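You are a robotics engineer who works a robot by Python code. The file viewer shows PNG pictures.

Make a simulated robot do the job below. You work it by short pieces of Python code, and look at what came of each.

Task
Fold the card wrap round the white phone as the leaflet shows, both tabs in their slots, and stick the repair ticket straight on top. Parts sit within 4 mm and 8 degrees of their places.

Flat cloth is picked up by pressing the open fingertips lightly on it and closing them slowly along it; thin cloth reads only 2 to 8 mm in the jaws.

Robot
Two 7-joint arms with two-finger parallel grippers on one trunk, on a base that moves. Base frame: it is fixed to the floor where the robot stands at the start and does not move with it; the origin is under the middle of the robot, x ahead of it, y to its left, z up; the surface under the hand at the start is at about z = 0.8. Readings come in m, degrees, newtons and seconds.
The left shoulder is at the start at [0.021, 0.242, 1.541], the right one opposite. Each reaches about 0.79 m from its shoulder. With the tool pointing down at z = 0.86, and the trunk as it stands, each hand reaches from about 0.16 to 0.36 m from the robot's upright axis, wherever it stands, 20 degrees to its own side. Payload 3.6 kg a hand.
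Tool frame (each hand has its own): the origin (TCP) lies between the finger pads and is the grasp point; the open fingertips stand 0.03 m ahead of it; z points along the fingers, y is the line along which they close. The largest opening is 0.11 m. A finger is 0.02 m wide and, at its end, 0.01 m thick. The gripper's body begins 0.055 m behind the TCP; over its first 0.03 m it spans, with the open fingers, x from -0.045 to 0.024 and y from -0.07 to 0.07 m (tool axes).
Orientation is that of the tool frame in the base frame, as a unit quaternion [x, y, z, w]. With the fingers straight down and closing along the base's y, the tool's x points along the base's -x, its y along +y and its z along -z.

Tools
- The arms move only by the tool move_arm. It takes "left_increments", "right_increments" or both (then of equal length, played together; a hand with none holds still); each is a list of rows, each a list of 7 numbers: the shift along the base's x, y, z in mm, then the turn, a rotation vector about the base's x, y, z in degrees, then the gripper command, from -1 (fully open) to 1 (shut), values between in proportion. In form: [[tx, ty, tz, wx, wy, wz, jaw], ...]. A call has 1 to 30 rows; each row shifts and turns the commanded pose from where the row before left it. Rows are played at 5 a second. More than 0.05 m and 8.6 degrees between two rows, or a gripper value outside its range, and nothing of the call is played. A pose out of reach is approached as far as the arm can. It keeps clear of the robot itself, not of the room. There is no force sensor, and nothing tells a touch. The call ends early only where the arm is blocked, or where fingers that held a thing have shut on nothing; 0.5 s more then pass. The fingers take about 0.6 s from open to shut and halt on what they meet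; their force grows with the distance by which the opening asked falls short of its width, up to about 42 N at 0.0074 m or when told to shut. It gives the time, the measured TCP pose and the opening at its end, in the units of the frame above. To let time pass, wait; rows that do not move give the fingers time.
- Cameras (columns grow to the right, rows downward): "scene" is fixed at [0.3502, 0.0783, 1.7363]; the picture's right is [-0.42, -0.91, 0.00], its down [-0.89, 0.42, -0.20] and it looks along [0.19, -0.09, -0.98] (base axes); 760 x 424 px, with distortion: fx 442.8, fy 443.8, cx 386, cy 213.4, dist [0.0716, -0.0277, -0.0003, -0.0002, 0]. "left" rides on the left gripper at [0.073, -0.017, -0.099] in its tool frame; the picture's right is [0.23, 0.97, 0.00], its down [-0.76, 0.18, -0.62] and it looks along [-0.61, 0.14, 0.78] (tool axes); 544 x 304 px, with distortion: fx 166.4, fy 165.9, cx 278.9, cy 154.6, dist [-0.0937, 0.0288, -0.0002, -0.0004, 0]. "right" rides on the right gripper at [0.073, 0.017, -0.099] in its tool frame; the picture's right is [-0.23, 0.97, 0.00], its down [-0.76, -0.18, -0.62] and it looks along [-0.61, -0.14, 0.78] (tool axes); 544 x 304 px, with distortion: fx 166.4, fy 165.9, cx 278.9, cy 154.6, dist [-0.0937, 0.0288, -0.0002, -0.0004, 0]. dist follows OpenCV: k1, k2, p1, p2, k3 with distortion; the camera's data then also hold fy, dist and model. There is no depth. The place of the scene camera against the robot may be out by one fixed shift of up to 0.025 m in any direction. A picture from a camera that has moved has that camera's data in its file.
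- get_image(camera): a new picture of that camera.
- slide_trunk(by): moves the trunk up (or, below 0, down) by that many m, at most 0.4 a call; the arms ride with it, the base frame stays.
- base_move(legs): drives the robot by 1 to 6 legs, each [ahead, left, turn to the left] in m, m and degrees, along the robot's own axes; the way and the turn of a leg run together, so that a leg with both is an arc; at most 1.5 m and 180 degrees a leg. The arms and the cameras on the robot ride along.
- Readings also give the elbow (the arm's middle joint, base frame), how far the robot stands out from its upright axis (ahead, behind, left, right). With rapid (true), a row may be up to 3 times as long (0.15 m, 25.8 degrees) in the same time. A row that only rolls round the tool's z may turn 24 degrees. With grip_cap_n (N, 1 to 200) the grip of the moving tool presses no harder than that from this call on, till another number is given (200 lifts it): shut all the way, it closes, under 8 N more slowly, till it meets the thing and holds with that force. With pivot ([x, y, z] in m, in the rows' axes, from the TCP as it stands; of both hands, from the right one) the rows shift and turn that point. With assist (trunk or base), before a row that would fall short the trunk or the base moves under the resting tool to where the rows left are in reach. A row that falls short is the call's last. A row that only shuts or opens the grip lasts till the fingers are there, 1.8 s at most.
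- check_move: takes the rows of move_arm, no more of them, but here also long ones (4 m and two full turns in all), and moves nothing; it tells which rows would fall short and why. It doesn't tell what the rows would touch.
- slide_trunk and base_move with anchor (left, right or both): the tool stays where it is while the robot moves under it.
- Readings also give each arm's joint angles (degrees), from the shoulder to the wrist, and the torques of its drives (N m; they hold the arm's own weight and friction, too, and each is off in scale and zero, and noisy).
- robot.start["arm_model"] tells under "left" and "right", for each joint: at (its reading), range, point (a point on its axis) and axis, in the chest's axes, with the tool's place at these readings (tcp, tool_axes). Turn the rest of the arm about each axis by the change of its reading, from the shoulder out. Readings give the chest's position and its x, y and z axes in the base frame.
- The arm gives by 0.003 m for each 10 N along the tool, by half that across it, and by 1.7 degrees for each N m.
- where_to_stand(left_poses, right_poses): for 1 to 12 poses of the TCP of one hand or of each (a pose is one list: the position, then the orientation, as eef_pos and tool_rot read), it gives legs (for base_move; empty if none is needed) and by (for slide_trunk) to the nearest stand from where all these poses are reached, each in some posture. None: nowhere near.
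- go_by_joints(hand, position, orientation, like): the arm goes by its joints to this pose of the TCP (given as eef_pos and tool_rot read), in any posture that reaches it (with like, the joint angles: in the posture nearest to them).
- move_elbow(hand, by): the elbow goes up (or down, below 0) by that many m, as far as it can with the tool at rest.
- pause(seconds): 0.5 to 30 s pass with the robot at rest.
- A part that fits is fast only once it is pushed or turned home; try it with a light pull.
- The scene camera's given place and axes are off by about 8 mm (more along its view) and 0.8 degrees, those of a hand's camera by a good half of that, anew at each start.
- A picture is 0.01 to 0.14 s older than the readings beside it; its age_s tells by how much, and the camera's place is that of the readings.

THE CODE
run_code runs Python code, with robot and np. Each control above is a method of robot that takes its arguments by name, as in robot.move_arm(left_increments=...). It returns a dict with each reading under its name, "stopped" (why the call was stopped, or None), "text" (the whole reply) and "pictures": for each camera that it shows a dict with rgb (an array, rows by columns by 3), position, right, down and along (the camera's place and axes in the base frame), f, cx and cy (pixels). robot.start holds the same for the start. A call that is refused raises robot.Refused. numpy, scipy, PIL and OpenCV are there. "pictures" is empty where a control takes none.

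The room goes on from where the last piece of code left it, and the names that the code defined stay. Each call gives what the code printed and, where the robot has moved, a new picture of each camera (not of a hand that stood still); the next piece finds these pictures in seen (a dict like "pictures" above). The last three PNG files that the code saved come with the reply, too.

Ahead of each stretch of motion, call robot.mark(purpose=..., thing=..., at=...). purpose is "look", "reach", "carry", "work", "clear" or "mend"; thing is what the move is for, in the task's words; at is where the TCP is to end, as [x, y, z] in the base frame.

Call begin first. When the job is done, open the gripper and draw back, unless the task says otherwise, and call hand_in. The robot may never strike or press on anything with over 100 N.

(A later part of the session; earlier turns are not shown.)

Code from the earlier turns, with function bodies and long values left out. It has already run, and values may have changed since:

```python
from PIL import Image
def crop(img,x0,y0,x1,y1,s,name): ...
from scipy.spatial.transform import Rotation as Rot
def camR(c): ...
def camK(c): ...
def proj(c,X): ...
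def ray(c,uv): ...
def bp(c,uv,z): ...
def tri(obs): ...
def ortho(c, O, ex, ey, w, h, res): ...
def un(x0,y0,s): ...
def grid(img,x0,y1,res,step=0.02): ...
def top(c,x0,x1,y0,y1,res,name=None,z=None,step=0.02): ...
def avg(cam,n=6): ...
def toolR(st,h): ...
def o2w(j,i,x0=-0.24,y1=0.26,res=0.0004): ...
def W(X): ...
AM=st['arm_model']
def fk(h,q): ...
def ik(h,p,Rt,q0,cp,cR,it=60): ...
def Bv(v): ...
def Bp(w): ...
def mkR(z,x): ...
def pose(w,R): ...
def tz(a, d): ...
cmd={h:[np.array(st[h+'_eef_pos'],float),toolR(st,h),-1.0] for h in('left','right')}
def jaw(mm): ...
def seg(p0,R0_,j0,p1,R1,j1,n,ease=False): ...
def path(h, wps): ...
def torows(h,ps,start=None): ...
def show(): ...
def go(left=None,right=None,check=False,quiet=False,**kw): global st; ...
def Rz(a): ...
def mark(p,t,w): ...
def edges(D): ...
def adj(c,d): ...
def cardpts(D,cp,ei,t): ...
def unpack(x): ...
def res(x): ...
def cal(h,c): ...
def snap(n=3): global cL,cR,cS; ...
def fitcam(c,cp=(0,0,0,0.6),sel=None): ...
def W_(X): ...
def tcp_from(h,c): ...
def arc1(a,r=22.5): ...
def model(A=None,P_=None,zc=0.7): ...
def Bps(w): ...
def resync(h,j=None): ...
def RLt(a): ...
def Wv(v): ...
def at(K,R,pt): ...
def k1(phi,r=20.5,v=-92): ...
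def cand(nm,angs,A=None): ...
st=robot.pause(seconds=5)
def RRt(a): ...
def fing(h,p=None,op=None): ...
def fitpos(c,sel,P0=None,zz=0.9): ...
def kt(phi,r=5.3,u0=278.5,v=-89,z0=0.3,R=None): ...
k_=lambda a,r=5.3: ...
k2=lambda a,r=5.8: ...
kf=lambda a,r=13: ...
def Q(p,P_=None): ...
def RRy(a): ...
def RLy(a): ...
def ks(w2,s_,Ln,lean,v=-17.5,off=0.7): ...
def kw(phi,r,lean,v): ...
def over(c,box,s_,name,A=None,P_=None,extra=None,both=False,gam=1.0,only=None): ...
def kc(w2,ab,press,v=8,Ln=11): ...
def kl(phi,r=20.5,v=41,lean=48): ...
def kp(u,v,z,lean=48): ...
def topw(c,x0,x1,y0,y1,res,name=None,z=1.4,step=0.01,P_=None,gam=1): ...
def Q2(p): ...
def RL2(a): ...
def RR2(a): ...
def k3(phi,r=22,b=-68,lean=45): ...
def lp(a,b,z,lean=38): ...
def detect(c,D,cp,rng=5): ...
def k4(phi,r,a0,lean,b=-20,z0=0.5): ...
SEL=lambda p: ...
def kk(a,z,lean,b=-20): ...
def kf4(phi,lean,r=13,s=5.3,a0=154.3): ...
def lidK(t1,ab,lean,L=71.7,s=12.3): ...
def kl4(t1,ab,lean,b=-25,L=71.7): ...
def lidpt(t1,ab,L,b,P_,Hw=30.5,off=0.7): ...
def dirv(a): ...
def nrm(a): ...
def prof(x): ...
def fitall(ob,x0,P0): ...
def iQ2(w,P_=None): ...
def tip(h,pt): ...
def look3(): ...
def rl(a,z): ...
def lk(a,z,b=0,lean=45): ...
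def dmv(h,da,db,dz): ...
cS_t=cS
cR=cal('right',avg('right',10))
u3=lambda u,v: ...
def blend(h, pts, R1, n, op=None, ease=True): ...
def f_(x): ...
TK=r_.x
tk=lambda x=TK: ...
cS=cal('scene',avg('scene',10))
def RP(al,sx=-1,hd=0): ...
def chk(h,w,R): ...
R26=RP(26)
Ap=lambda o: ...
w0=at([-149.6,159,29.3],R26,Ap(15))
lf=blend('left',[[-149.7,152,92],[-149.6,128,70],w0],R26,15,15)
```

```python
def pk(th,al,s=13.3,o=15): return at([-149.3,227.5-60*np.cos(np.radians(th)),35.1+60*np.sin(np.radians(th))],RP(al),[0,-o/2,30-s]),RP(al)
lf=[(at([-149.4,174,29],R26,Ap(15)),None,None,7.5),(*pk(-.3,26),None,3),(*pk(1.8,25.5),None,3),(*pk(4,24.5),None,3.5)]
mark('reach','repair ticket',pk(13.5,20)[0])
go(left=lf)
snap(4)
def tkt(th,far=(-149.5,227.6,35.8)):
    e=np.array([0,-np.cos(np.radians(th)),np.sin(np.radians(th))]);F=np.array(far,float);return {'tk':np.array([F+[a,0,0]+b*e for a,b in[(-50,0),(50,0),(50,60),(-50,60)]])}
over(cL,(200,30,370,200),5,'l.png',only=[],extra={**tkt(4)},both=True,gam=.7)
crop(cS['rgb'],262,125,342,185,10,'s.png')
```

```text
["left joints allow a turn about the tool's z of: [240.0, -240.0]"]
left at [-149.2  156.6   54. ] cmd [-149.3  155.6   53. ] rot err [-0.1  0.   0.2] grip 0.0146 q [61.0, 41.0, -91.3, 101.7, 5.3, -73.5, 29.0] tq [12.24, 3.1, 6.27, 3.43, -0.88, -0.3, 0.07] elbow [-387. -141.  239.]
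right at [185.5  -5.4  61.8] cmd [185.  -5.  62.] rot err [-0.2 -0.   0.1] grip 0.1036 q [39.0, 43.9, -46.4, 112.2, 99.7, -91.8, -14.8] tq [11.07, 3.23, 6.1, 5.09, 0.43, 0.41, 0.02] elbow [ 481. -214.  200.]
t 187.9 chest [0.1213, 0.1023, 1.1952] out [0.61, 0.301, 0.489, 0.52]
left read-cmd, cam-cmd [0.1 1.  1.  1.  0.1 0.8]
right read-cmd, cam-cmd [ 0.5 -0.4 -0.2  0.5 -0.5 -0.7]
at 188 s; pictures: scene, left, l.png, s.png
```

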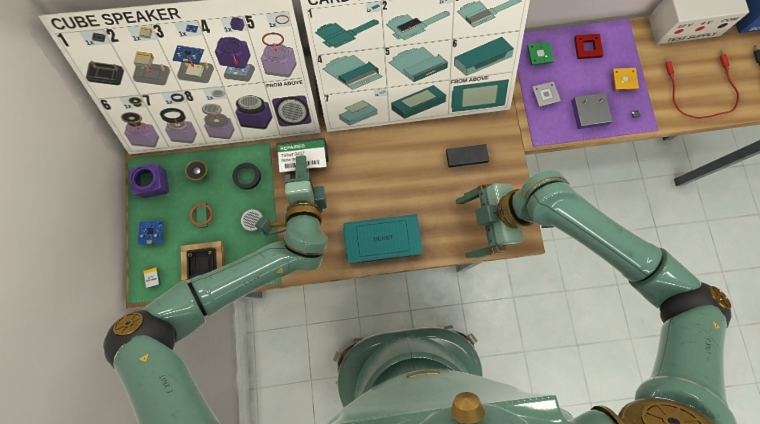

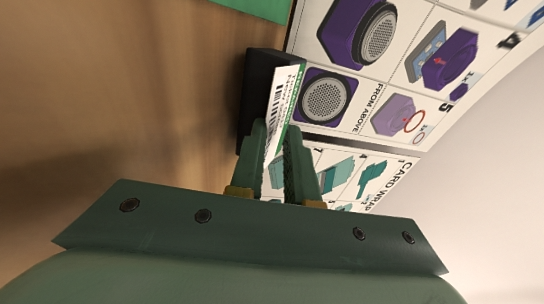

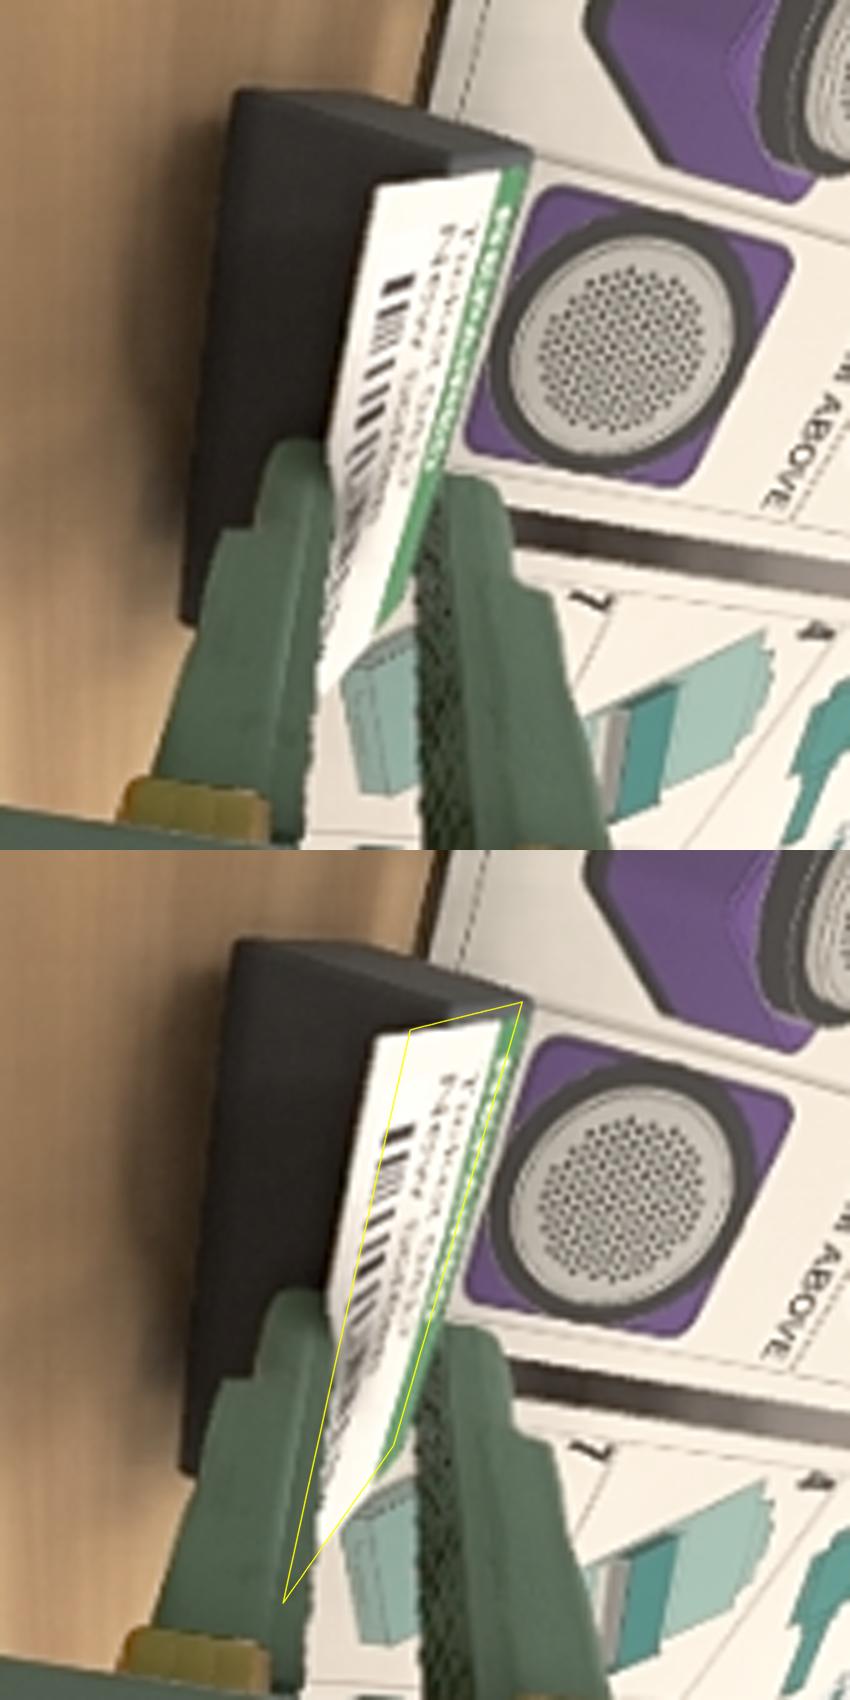

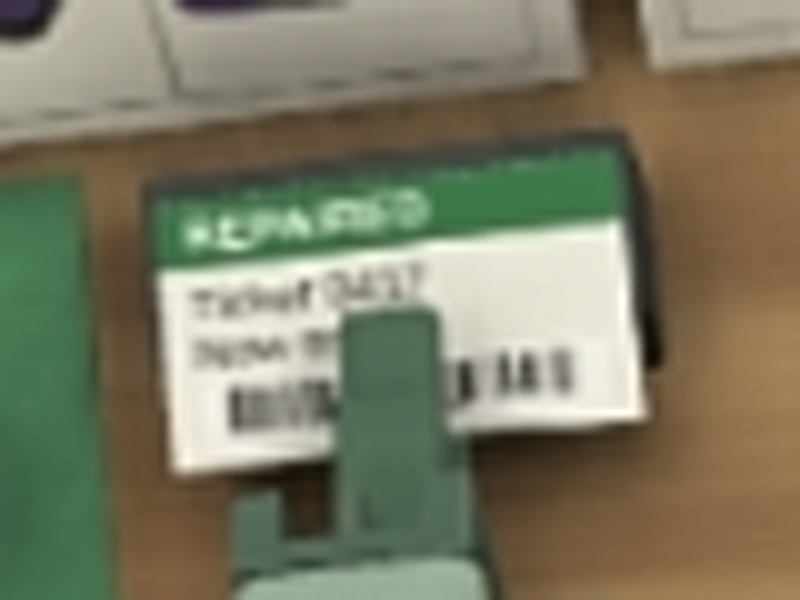

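```python
cL=cal('left',avg('left',12))
def gridm(z=35.8):
    o={}
    for i in range(6):o['a%d'%i]=np.array([[-199.6+20*i,167.6,z],[-199.6+20*i,227.6,z]])
    for j in range(4):o['b%d'%j]=np.array([[-199.6,167.6+20*j,z],[-99.6,167.6+20*j,z]])
    return o
over(cL,(240,55,315,180),12,'a.png',only=[],extra=gridm(),gam=1.3)
over(cL,(240,55,315,180),12,'b.png',only=[],gam=1.3)
Image.fromarray(np.hstack([np.array(Image.open('b.png')),np.array(Image.open('a.png'))])).save('l.png')
import os;os.remove('a.png');os.remove('b.png')
cS=cal('scene',avg('scene',12))
Image.fromarray(np.vstack([top(c,-.215,-.085,.150,.24,.00015,None,z=.836,step=.01) for c in(cS_t,cS)])).save('s.png')
```

```text
at 188 s; pictures: l.png, s.png
```

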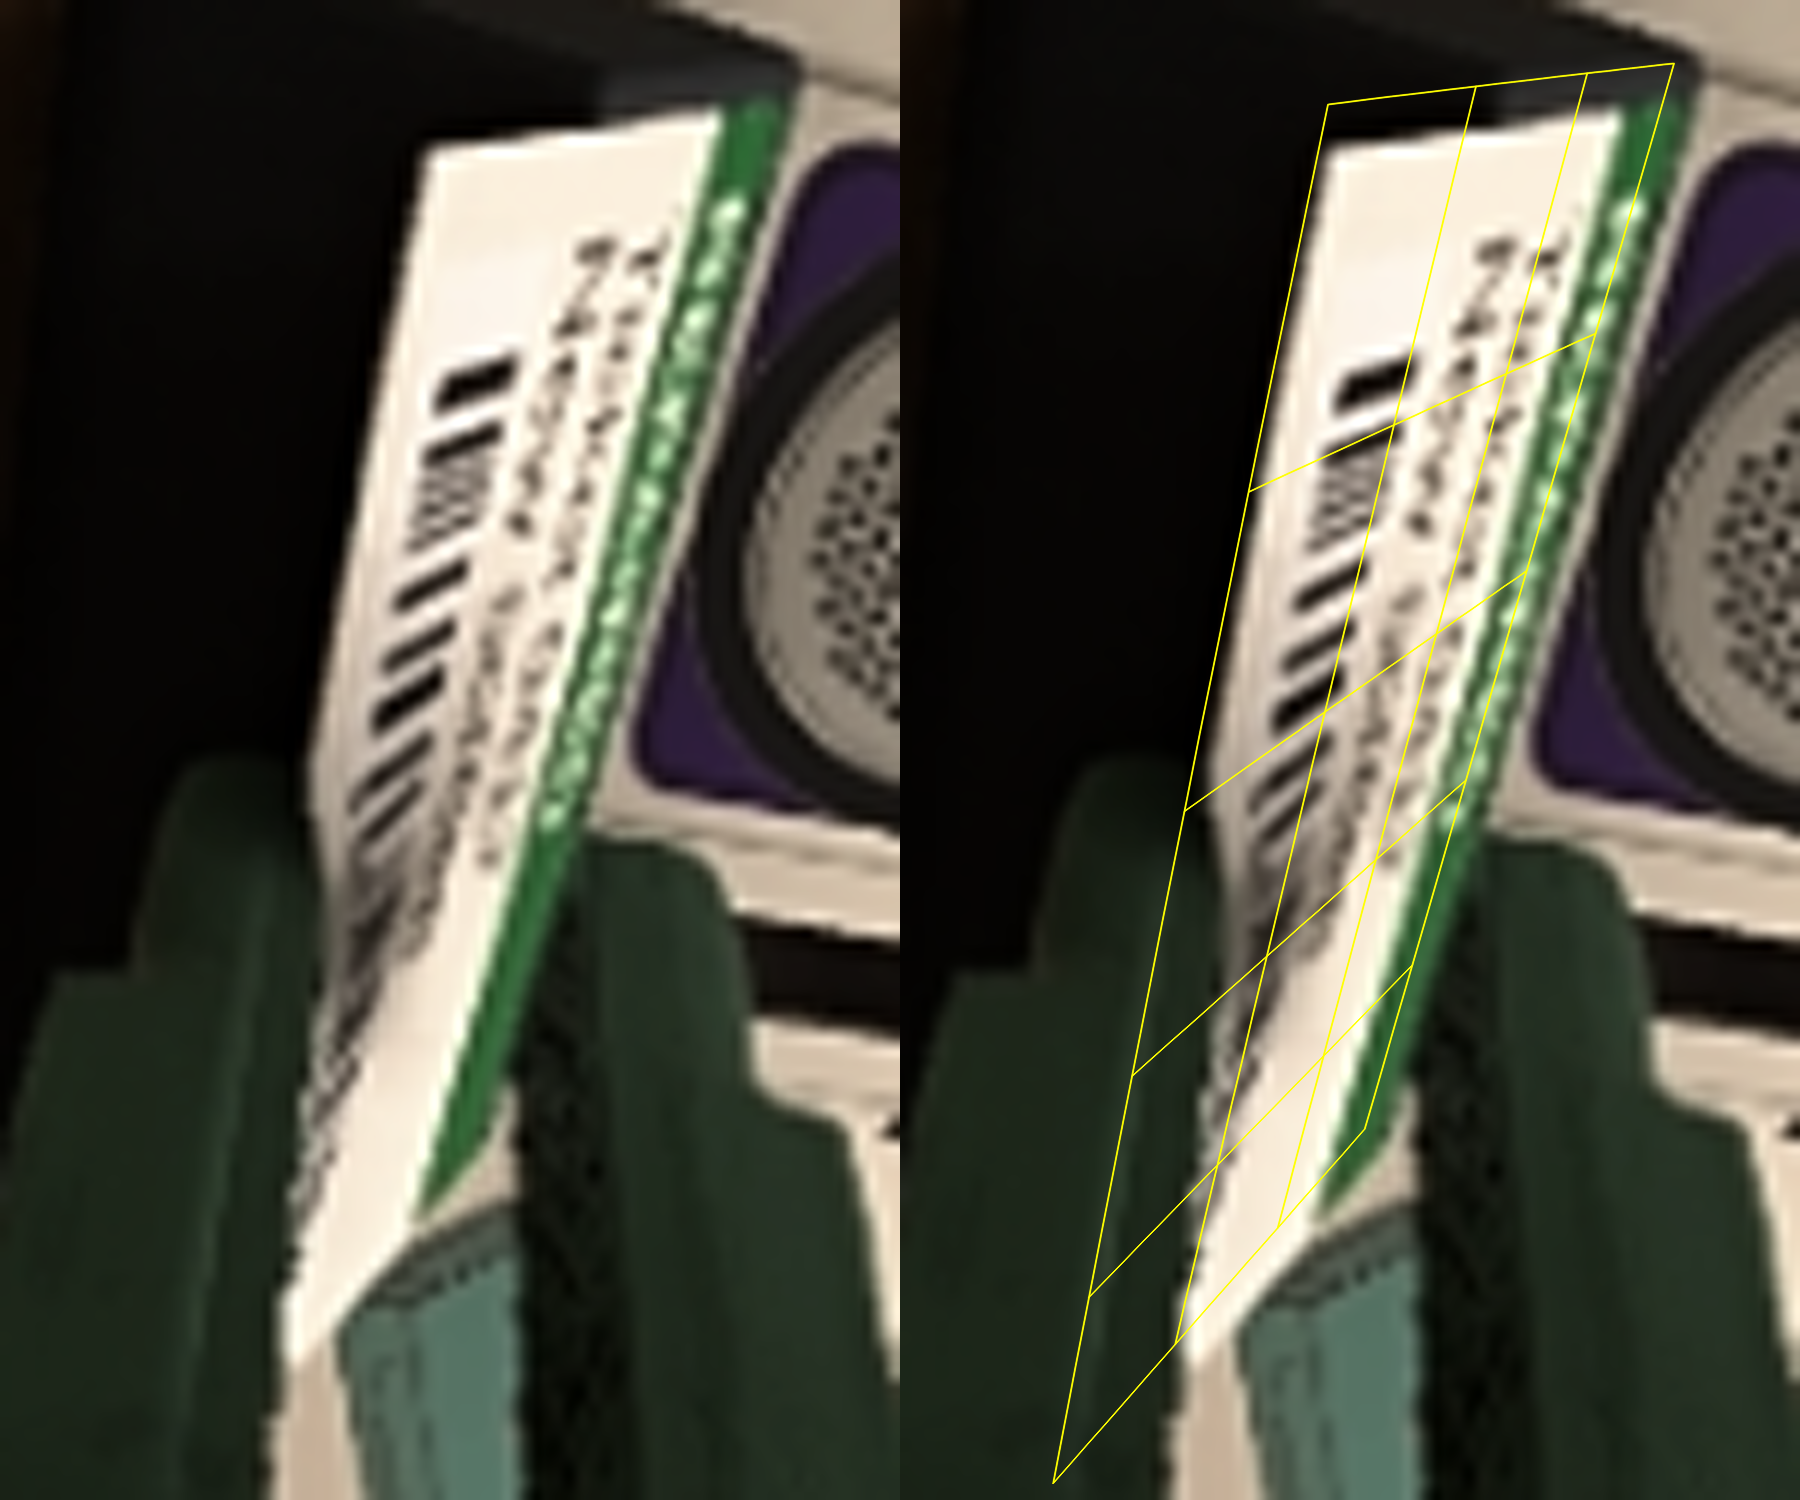

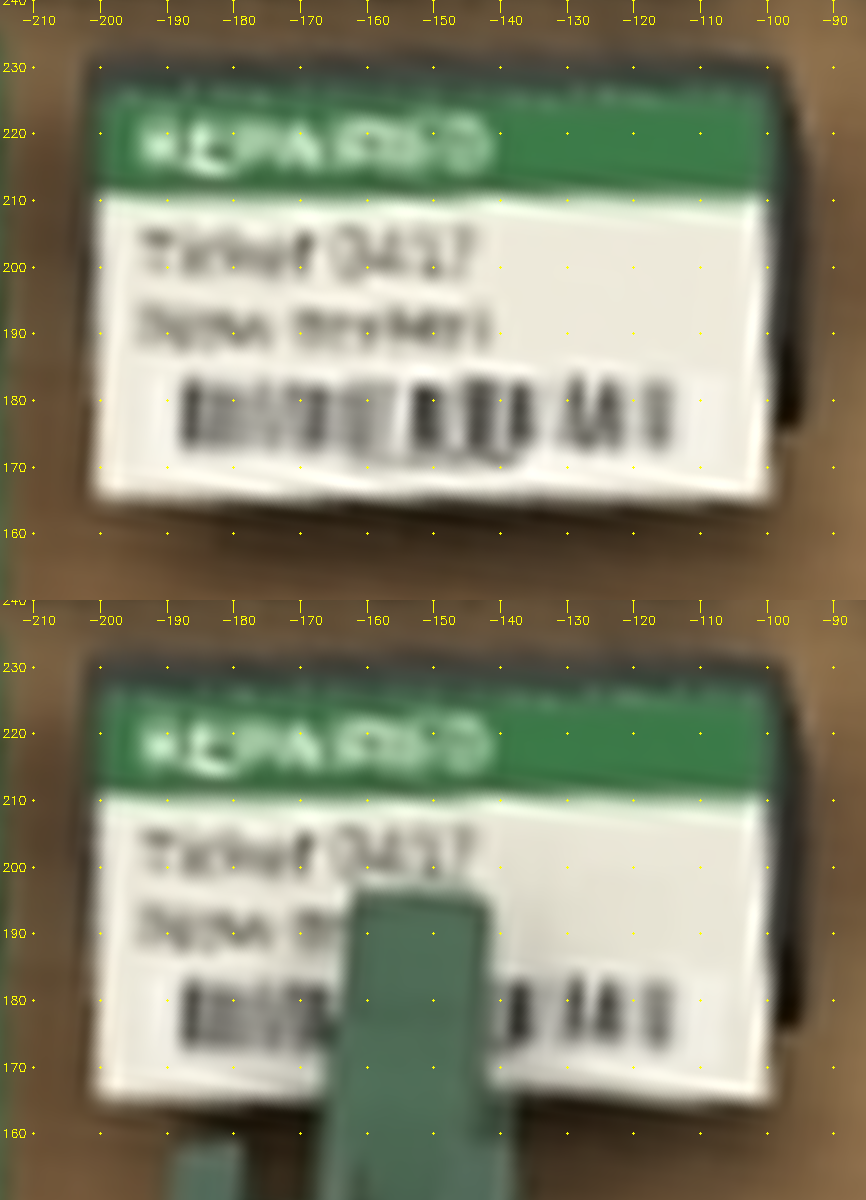

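```python
go(left=[(W(cmd['left'][0])+[0,0,-1],None,0,5),(None,None,0,5)],grip_cap_n=30)
snap(6)
def lookt():
    over(cL,(230,45,325,185),10,'a.png',only=[],extra=gridm(),gam=.9);A=np.array(Image.open('a.png'))
    over(cL,(230,45,325,185),10,'a.png',only=[],gam=.9);B=np.array(Image.open('a.png'));os.remove('a.png')
    Image.fromarray(np.hstack([B,A])).save('l.png')
    top(cS,-.215,-.085,.150,.25,.00015,'s.png',z=.836,step=.01)
lookt()
```

```text
["left joints allow a turn about the tool's z of: [240.0, -240.0]"]
left at [-149.4  156.1   52.2] cmd [-149.3  155.6   52. ] rot err [-0.1  0.1  0.2] grip 0.0006 q [60.9, 41.1, -91.3, 101.6, 5.1, -73.3, 29.0] tq [12.58, 2.23, 6.36, 2.74, -0.94, -0.31, 0.13] elbow [-387. -142.  238.]
right at [185.5  -5.6  61.9] cmd [185.  -5.  62.] rot err [-0.2 -0.   0.1] grip 0.1036 q [39.0, 43.9, -46.4, 112.2, 99.7, -91.8, -14.8] tq [10.96, 3.22, 6.03, 5.37, 0.38, 0.4, -0.01] elbow [ 481. -214.  200.]
t 188.4 chest [0.121, 0.1023, 1.1952] out [0.606, 0.301, 0.489, 0.52]
left read-cmd, cam-cmd [-0.1  0.5  0.2 -0.1 -0.2 -0.5]
right read-cmd, cam-cmd [ 0.5 -0.6 -0.1  0.6 -0.7 -0.6]
at 188 s; pictures: scene, left, l.png, s.png
```

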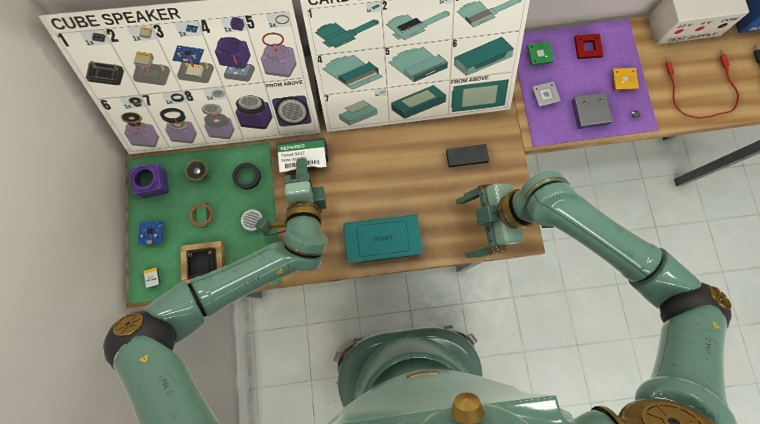

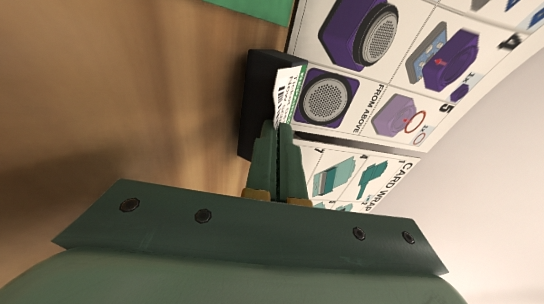

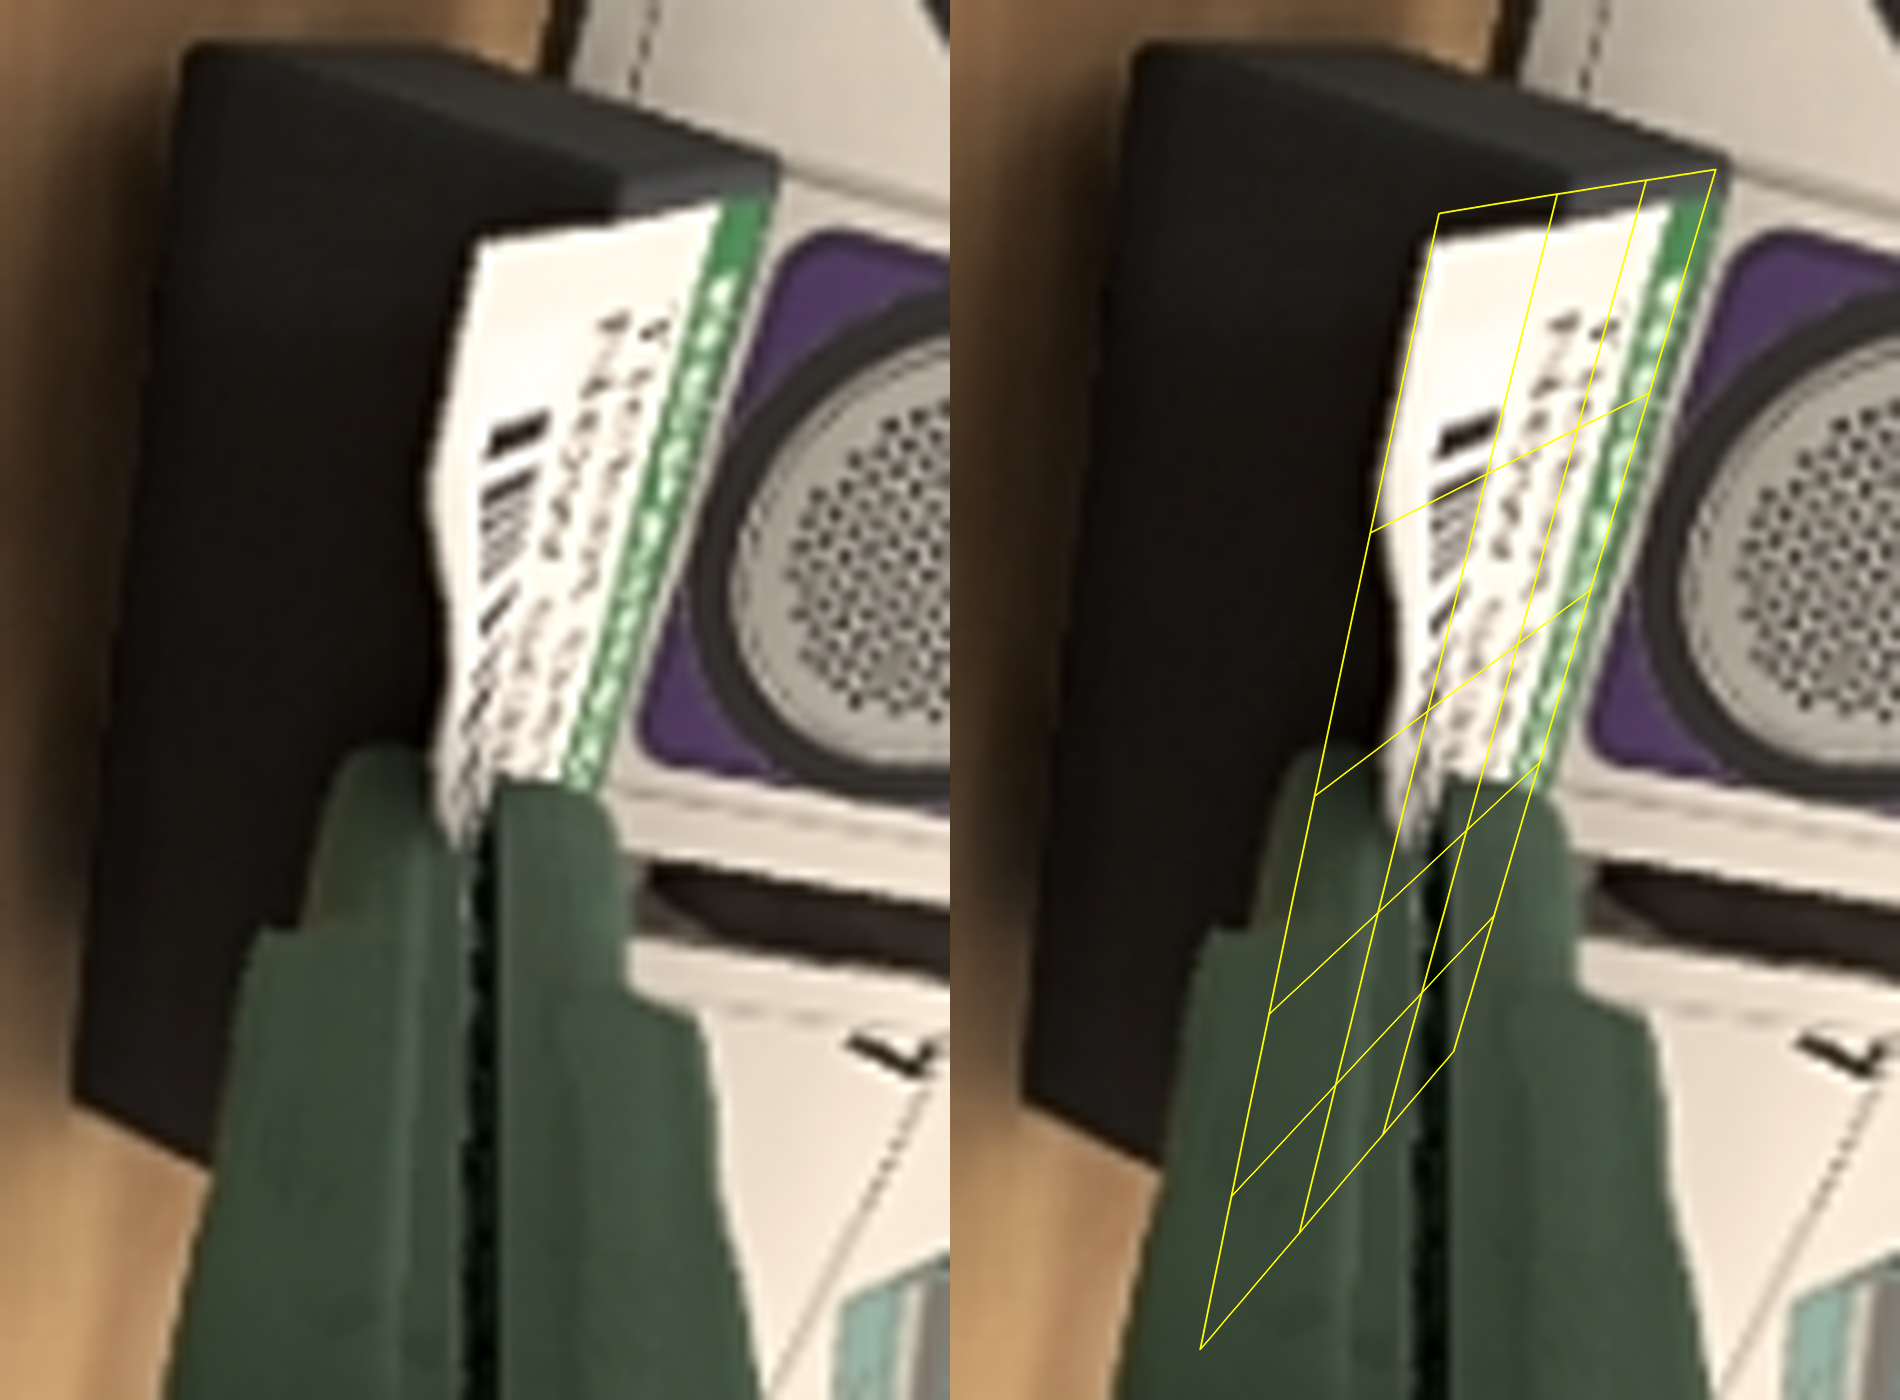

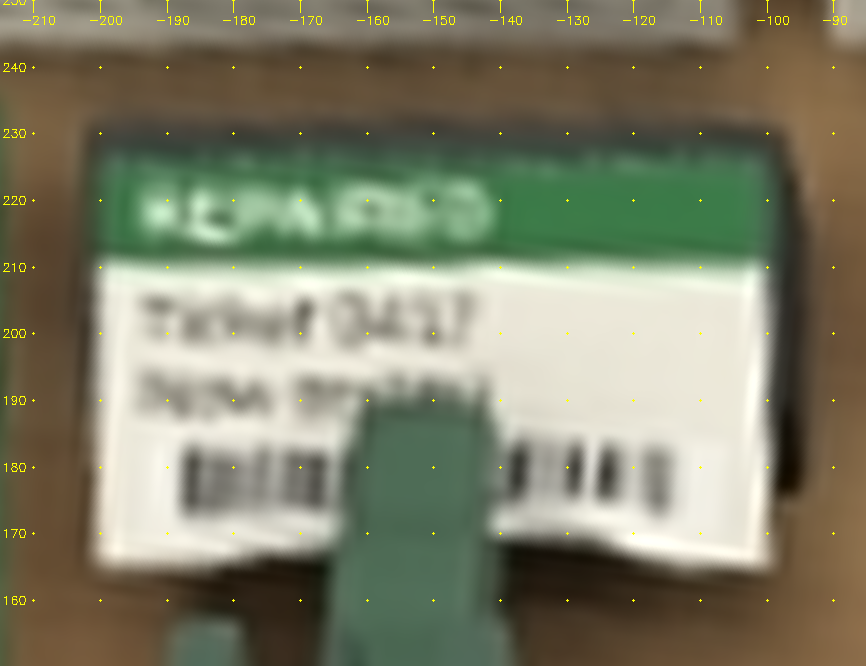

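```python
mark('carry','repair ticket',[1,-45,55])
p0=W(cmd['left'][0])
go(left=[(p0+[0,1,7],None,None,2.5),(p0+[0,2.5,14],None,None,2.5),(p0+[0,3,24],None,None,3.4)])
snap(6);lookt()
```

```text
["left joints allow a turn about the tool's z of: [240.0, -240.0]"]
left at [-150.9  157.8   54.6] cmd [-149.3  158.6   76. ] rot err [-4.1  0.2  0.1] grip 0.0002 q [62.5, 41.8, -90.6, 103.5, 11.9, -73.7, 25.2] tq [38.44, 3.85, 23.64, 7.74, -9.01, -4.0, 0.08] elbow [-388. -142.  244.]
right at [183.9  -3.2  60.6] cmd [185.  -5.  62.] rot err [-0.4 -0.   0. ] grip 0.1036 q [39.1, 44.0, -46.4, 112.3, 99.8, -91.8, -14.6] tq [11.53, 3.71, 6.06, 5.07, 0.42, 0.42, 0.03] elbow [ 481. -214.  200.]
t 190.4 chest [0.1233, 0.1024, 1.1944] out [0.607, 0.301, 0.492, 0.52]
left read-cmd, cam-cmd [ -1.6  -0.7 -21.4  -0.5  -2.3 -21.7]
right read-cmd, cam-cmd [-1.1  1.8 -1.4 -0.3  1.8 -1.6]
at 190 s; pictures: scene, right, left, l.png, s.png
```

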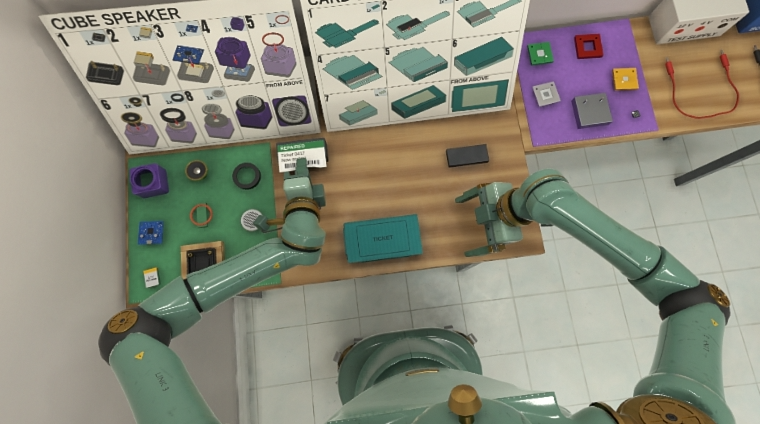

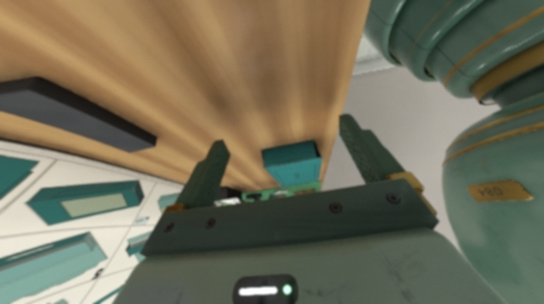

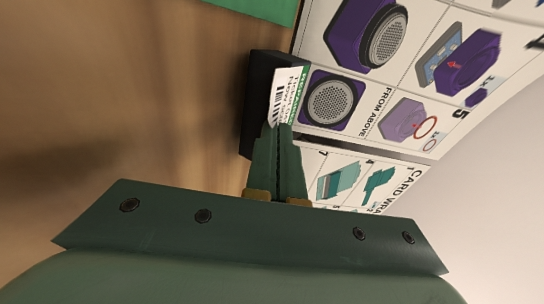

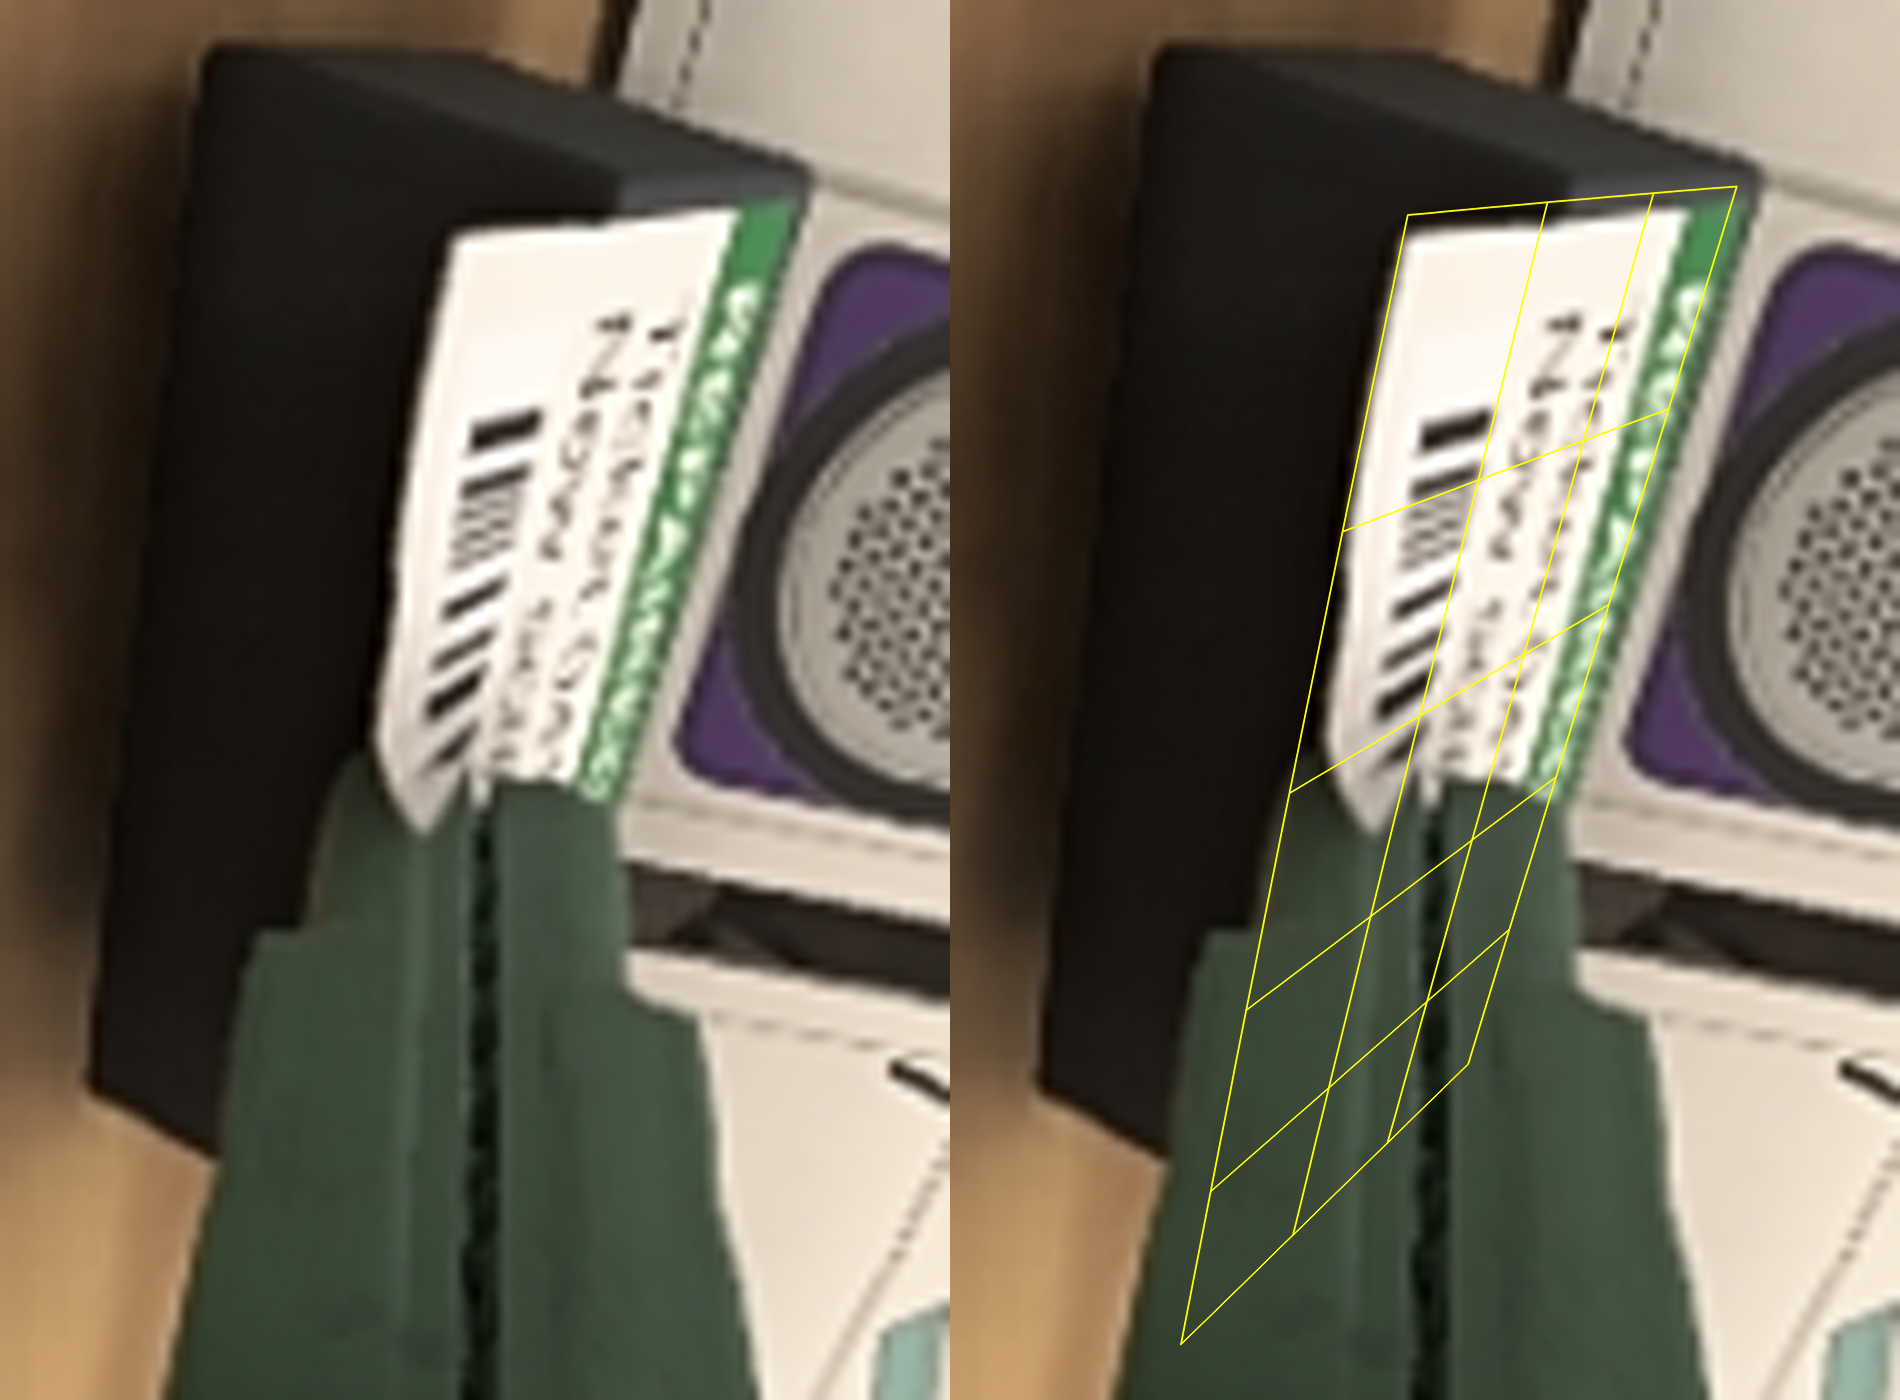

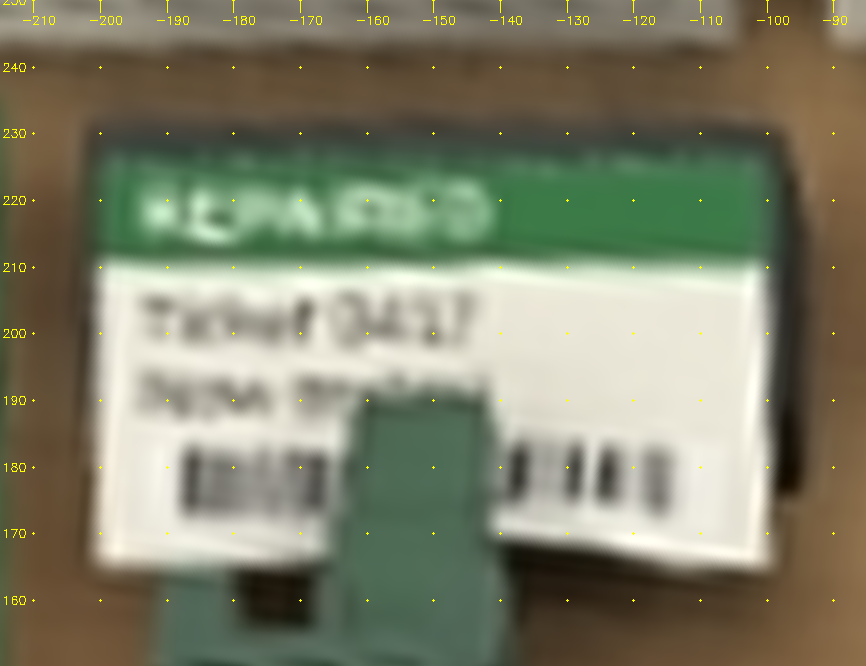

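```python
st_load=st
mark('mend','repair ticket',p0+[0,0.5,1.5])
go(left=[(p0+[0,0.5,1.5],None,None,8)])
def wrench(s,t0,h='left'):
    q=np.array(s[h+'_joint angles']);x,R,pts,axs=fk(h,q);cRm=np.array(s['chest axes']).T
    tipp=x+R@np.array([0,0,.03]);J=np.r_[np.cross(axs,tipp-pts).T,axs.T]
    dt=np.array(s[h+'_joint torques'])-t0
    w=np.linalg.lstsq(J.T,dt,rcond=None)[0];f=np.linalg.lstsq(J[:3].T,dt,rcond=None)[0]
    return np.round(Wv(cRm@w[:3]),1),np.round(Wv(cRm@w[3:]),2),np.round(Wv(cRm@f),1)
TQ0=np.array([12.3,2.9,6.3,3.2,-.9,-.3,.09])
print(wrench(st_load,TQ0),wrench(st,TQ0))
print(st_load['text'])
snap(6);lookt()
```

```text
["left joints allow a turn about the tool's z of: [240.0, -240.0]"]
left at [-149.7  156.4   52.9] cmd [-149.3  156.1   53.5] rot err [-0.7  0.   0. ] grip 0.0001 q [60.5, 41.1, -90.4, 101.8, 5.9, -72.9, 27.7] tq [16.67, 2.22, 9.26, 2.85, -2.05, -0.72, 0.13] elbow [-387. -146.  239.]
right at [185.6  -6.3  61.9] cmd [185.  -5.  62.] rot err [-0.2 -0.1 -0.1] grip 0.1036 q [38.9, 43.9, -46.4, 112.1, 99.6, -91.7, -14.9] tq [10.99, 2.86, 6.09, 4.99, 0.46, 0.39, -0.01] elbow [ 481. -214.  200.]
t 191.4 chest [0.1203, 0.1048, 1.1952] out [0.606, 0.301, 0.489, 0.52]
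(array([-5. ,  4.8, 46. ]), array([-0.38, -0.03, -1.26]), array([-3.3,  3. , 46. ])) (array([1.7, 6.9, 3.6]), array([-0.07,  0.11,  0.16]), array([1.4, 7.1, 3.4]))
t: 190.4
left_eef_pos: [0.6795, 0.1262, 0.8546]
left_tool_rot: [0.693, 0.51, 0.304, 0.41]
left_grip_width: 0.0002
left_joint angles: [62.5, 41.8, -90.6, 103.5, 11.9, -73.7, 25.2]
left_joint torques: [38.44, 3.85, 23.64, 7.74, -9.01, -4.0, 0.08]
left_elbow: [0.4638, 0.4417, 1.0437]
right_eef_pos: [0.4264, -0.1458, 0.8606]
right_tool_rot: [-0.572, 0.778, 0.156, 0.206]
right_grip_width: 0.1036
right_joint angles: [39.1, 44.0, -46.4, 112.3, 99.8, -91.8, -14.6]
right_joint torques: [11.53, 3.71, 6.06, 5.07, 0.42, 0.42, 0.03]
right_elbow: [0.1375, -0.3667, 0.9999]
left joints allow a turn about the tool's z of: [240.0, -240.0]
trunk travel left (down, up): [-0.308, 0.455]
robot x, y, heading: [0.0741, 0.1202, -18.0]
stands out: [0.607, 0.301, 0.492, 0.52]
chest position: [0.1233, 0.1024, 1.1944]
chest axes: [[0.9428, -0.3005, -0.1445], [0.3035, 0.9528, -0.0008], [0.1379, -0.0431, 0.9895]]
left read-cmd, cam-cmd [-0.4  0.4 -0.6 -0.5 -1.1 -0.7]
right read-cmd, cam-cmd [ 0.6 -1.3 -0.1  0.3 -0.9 -1.1]
at 191 s; pictures: scene, left, l.png, s.png
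```

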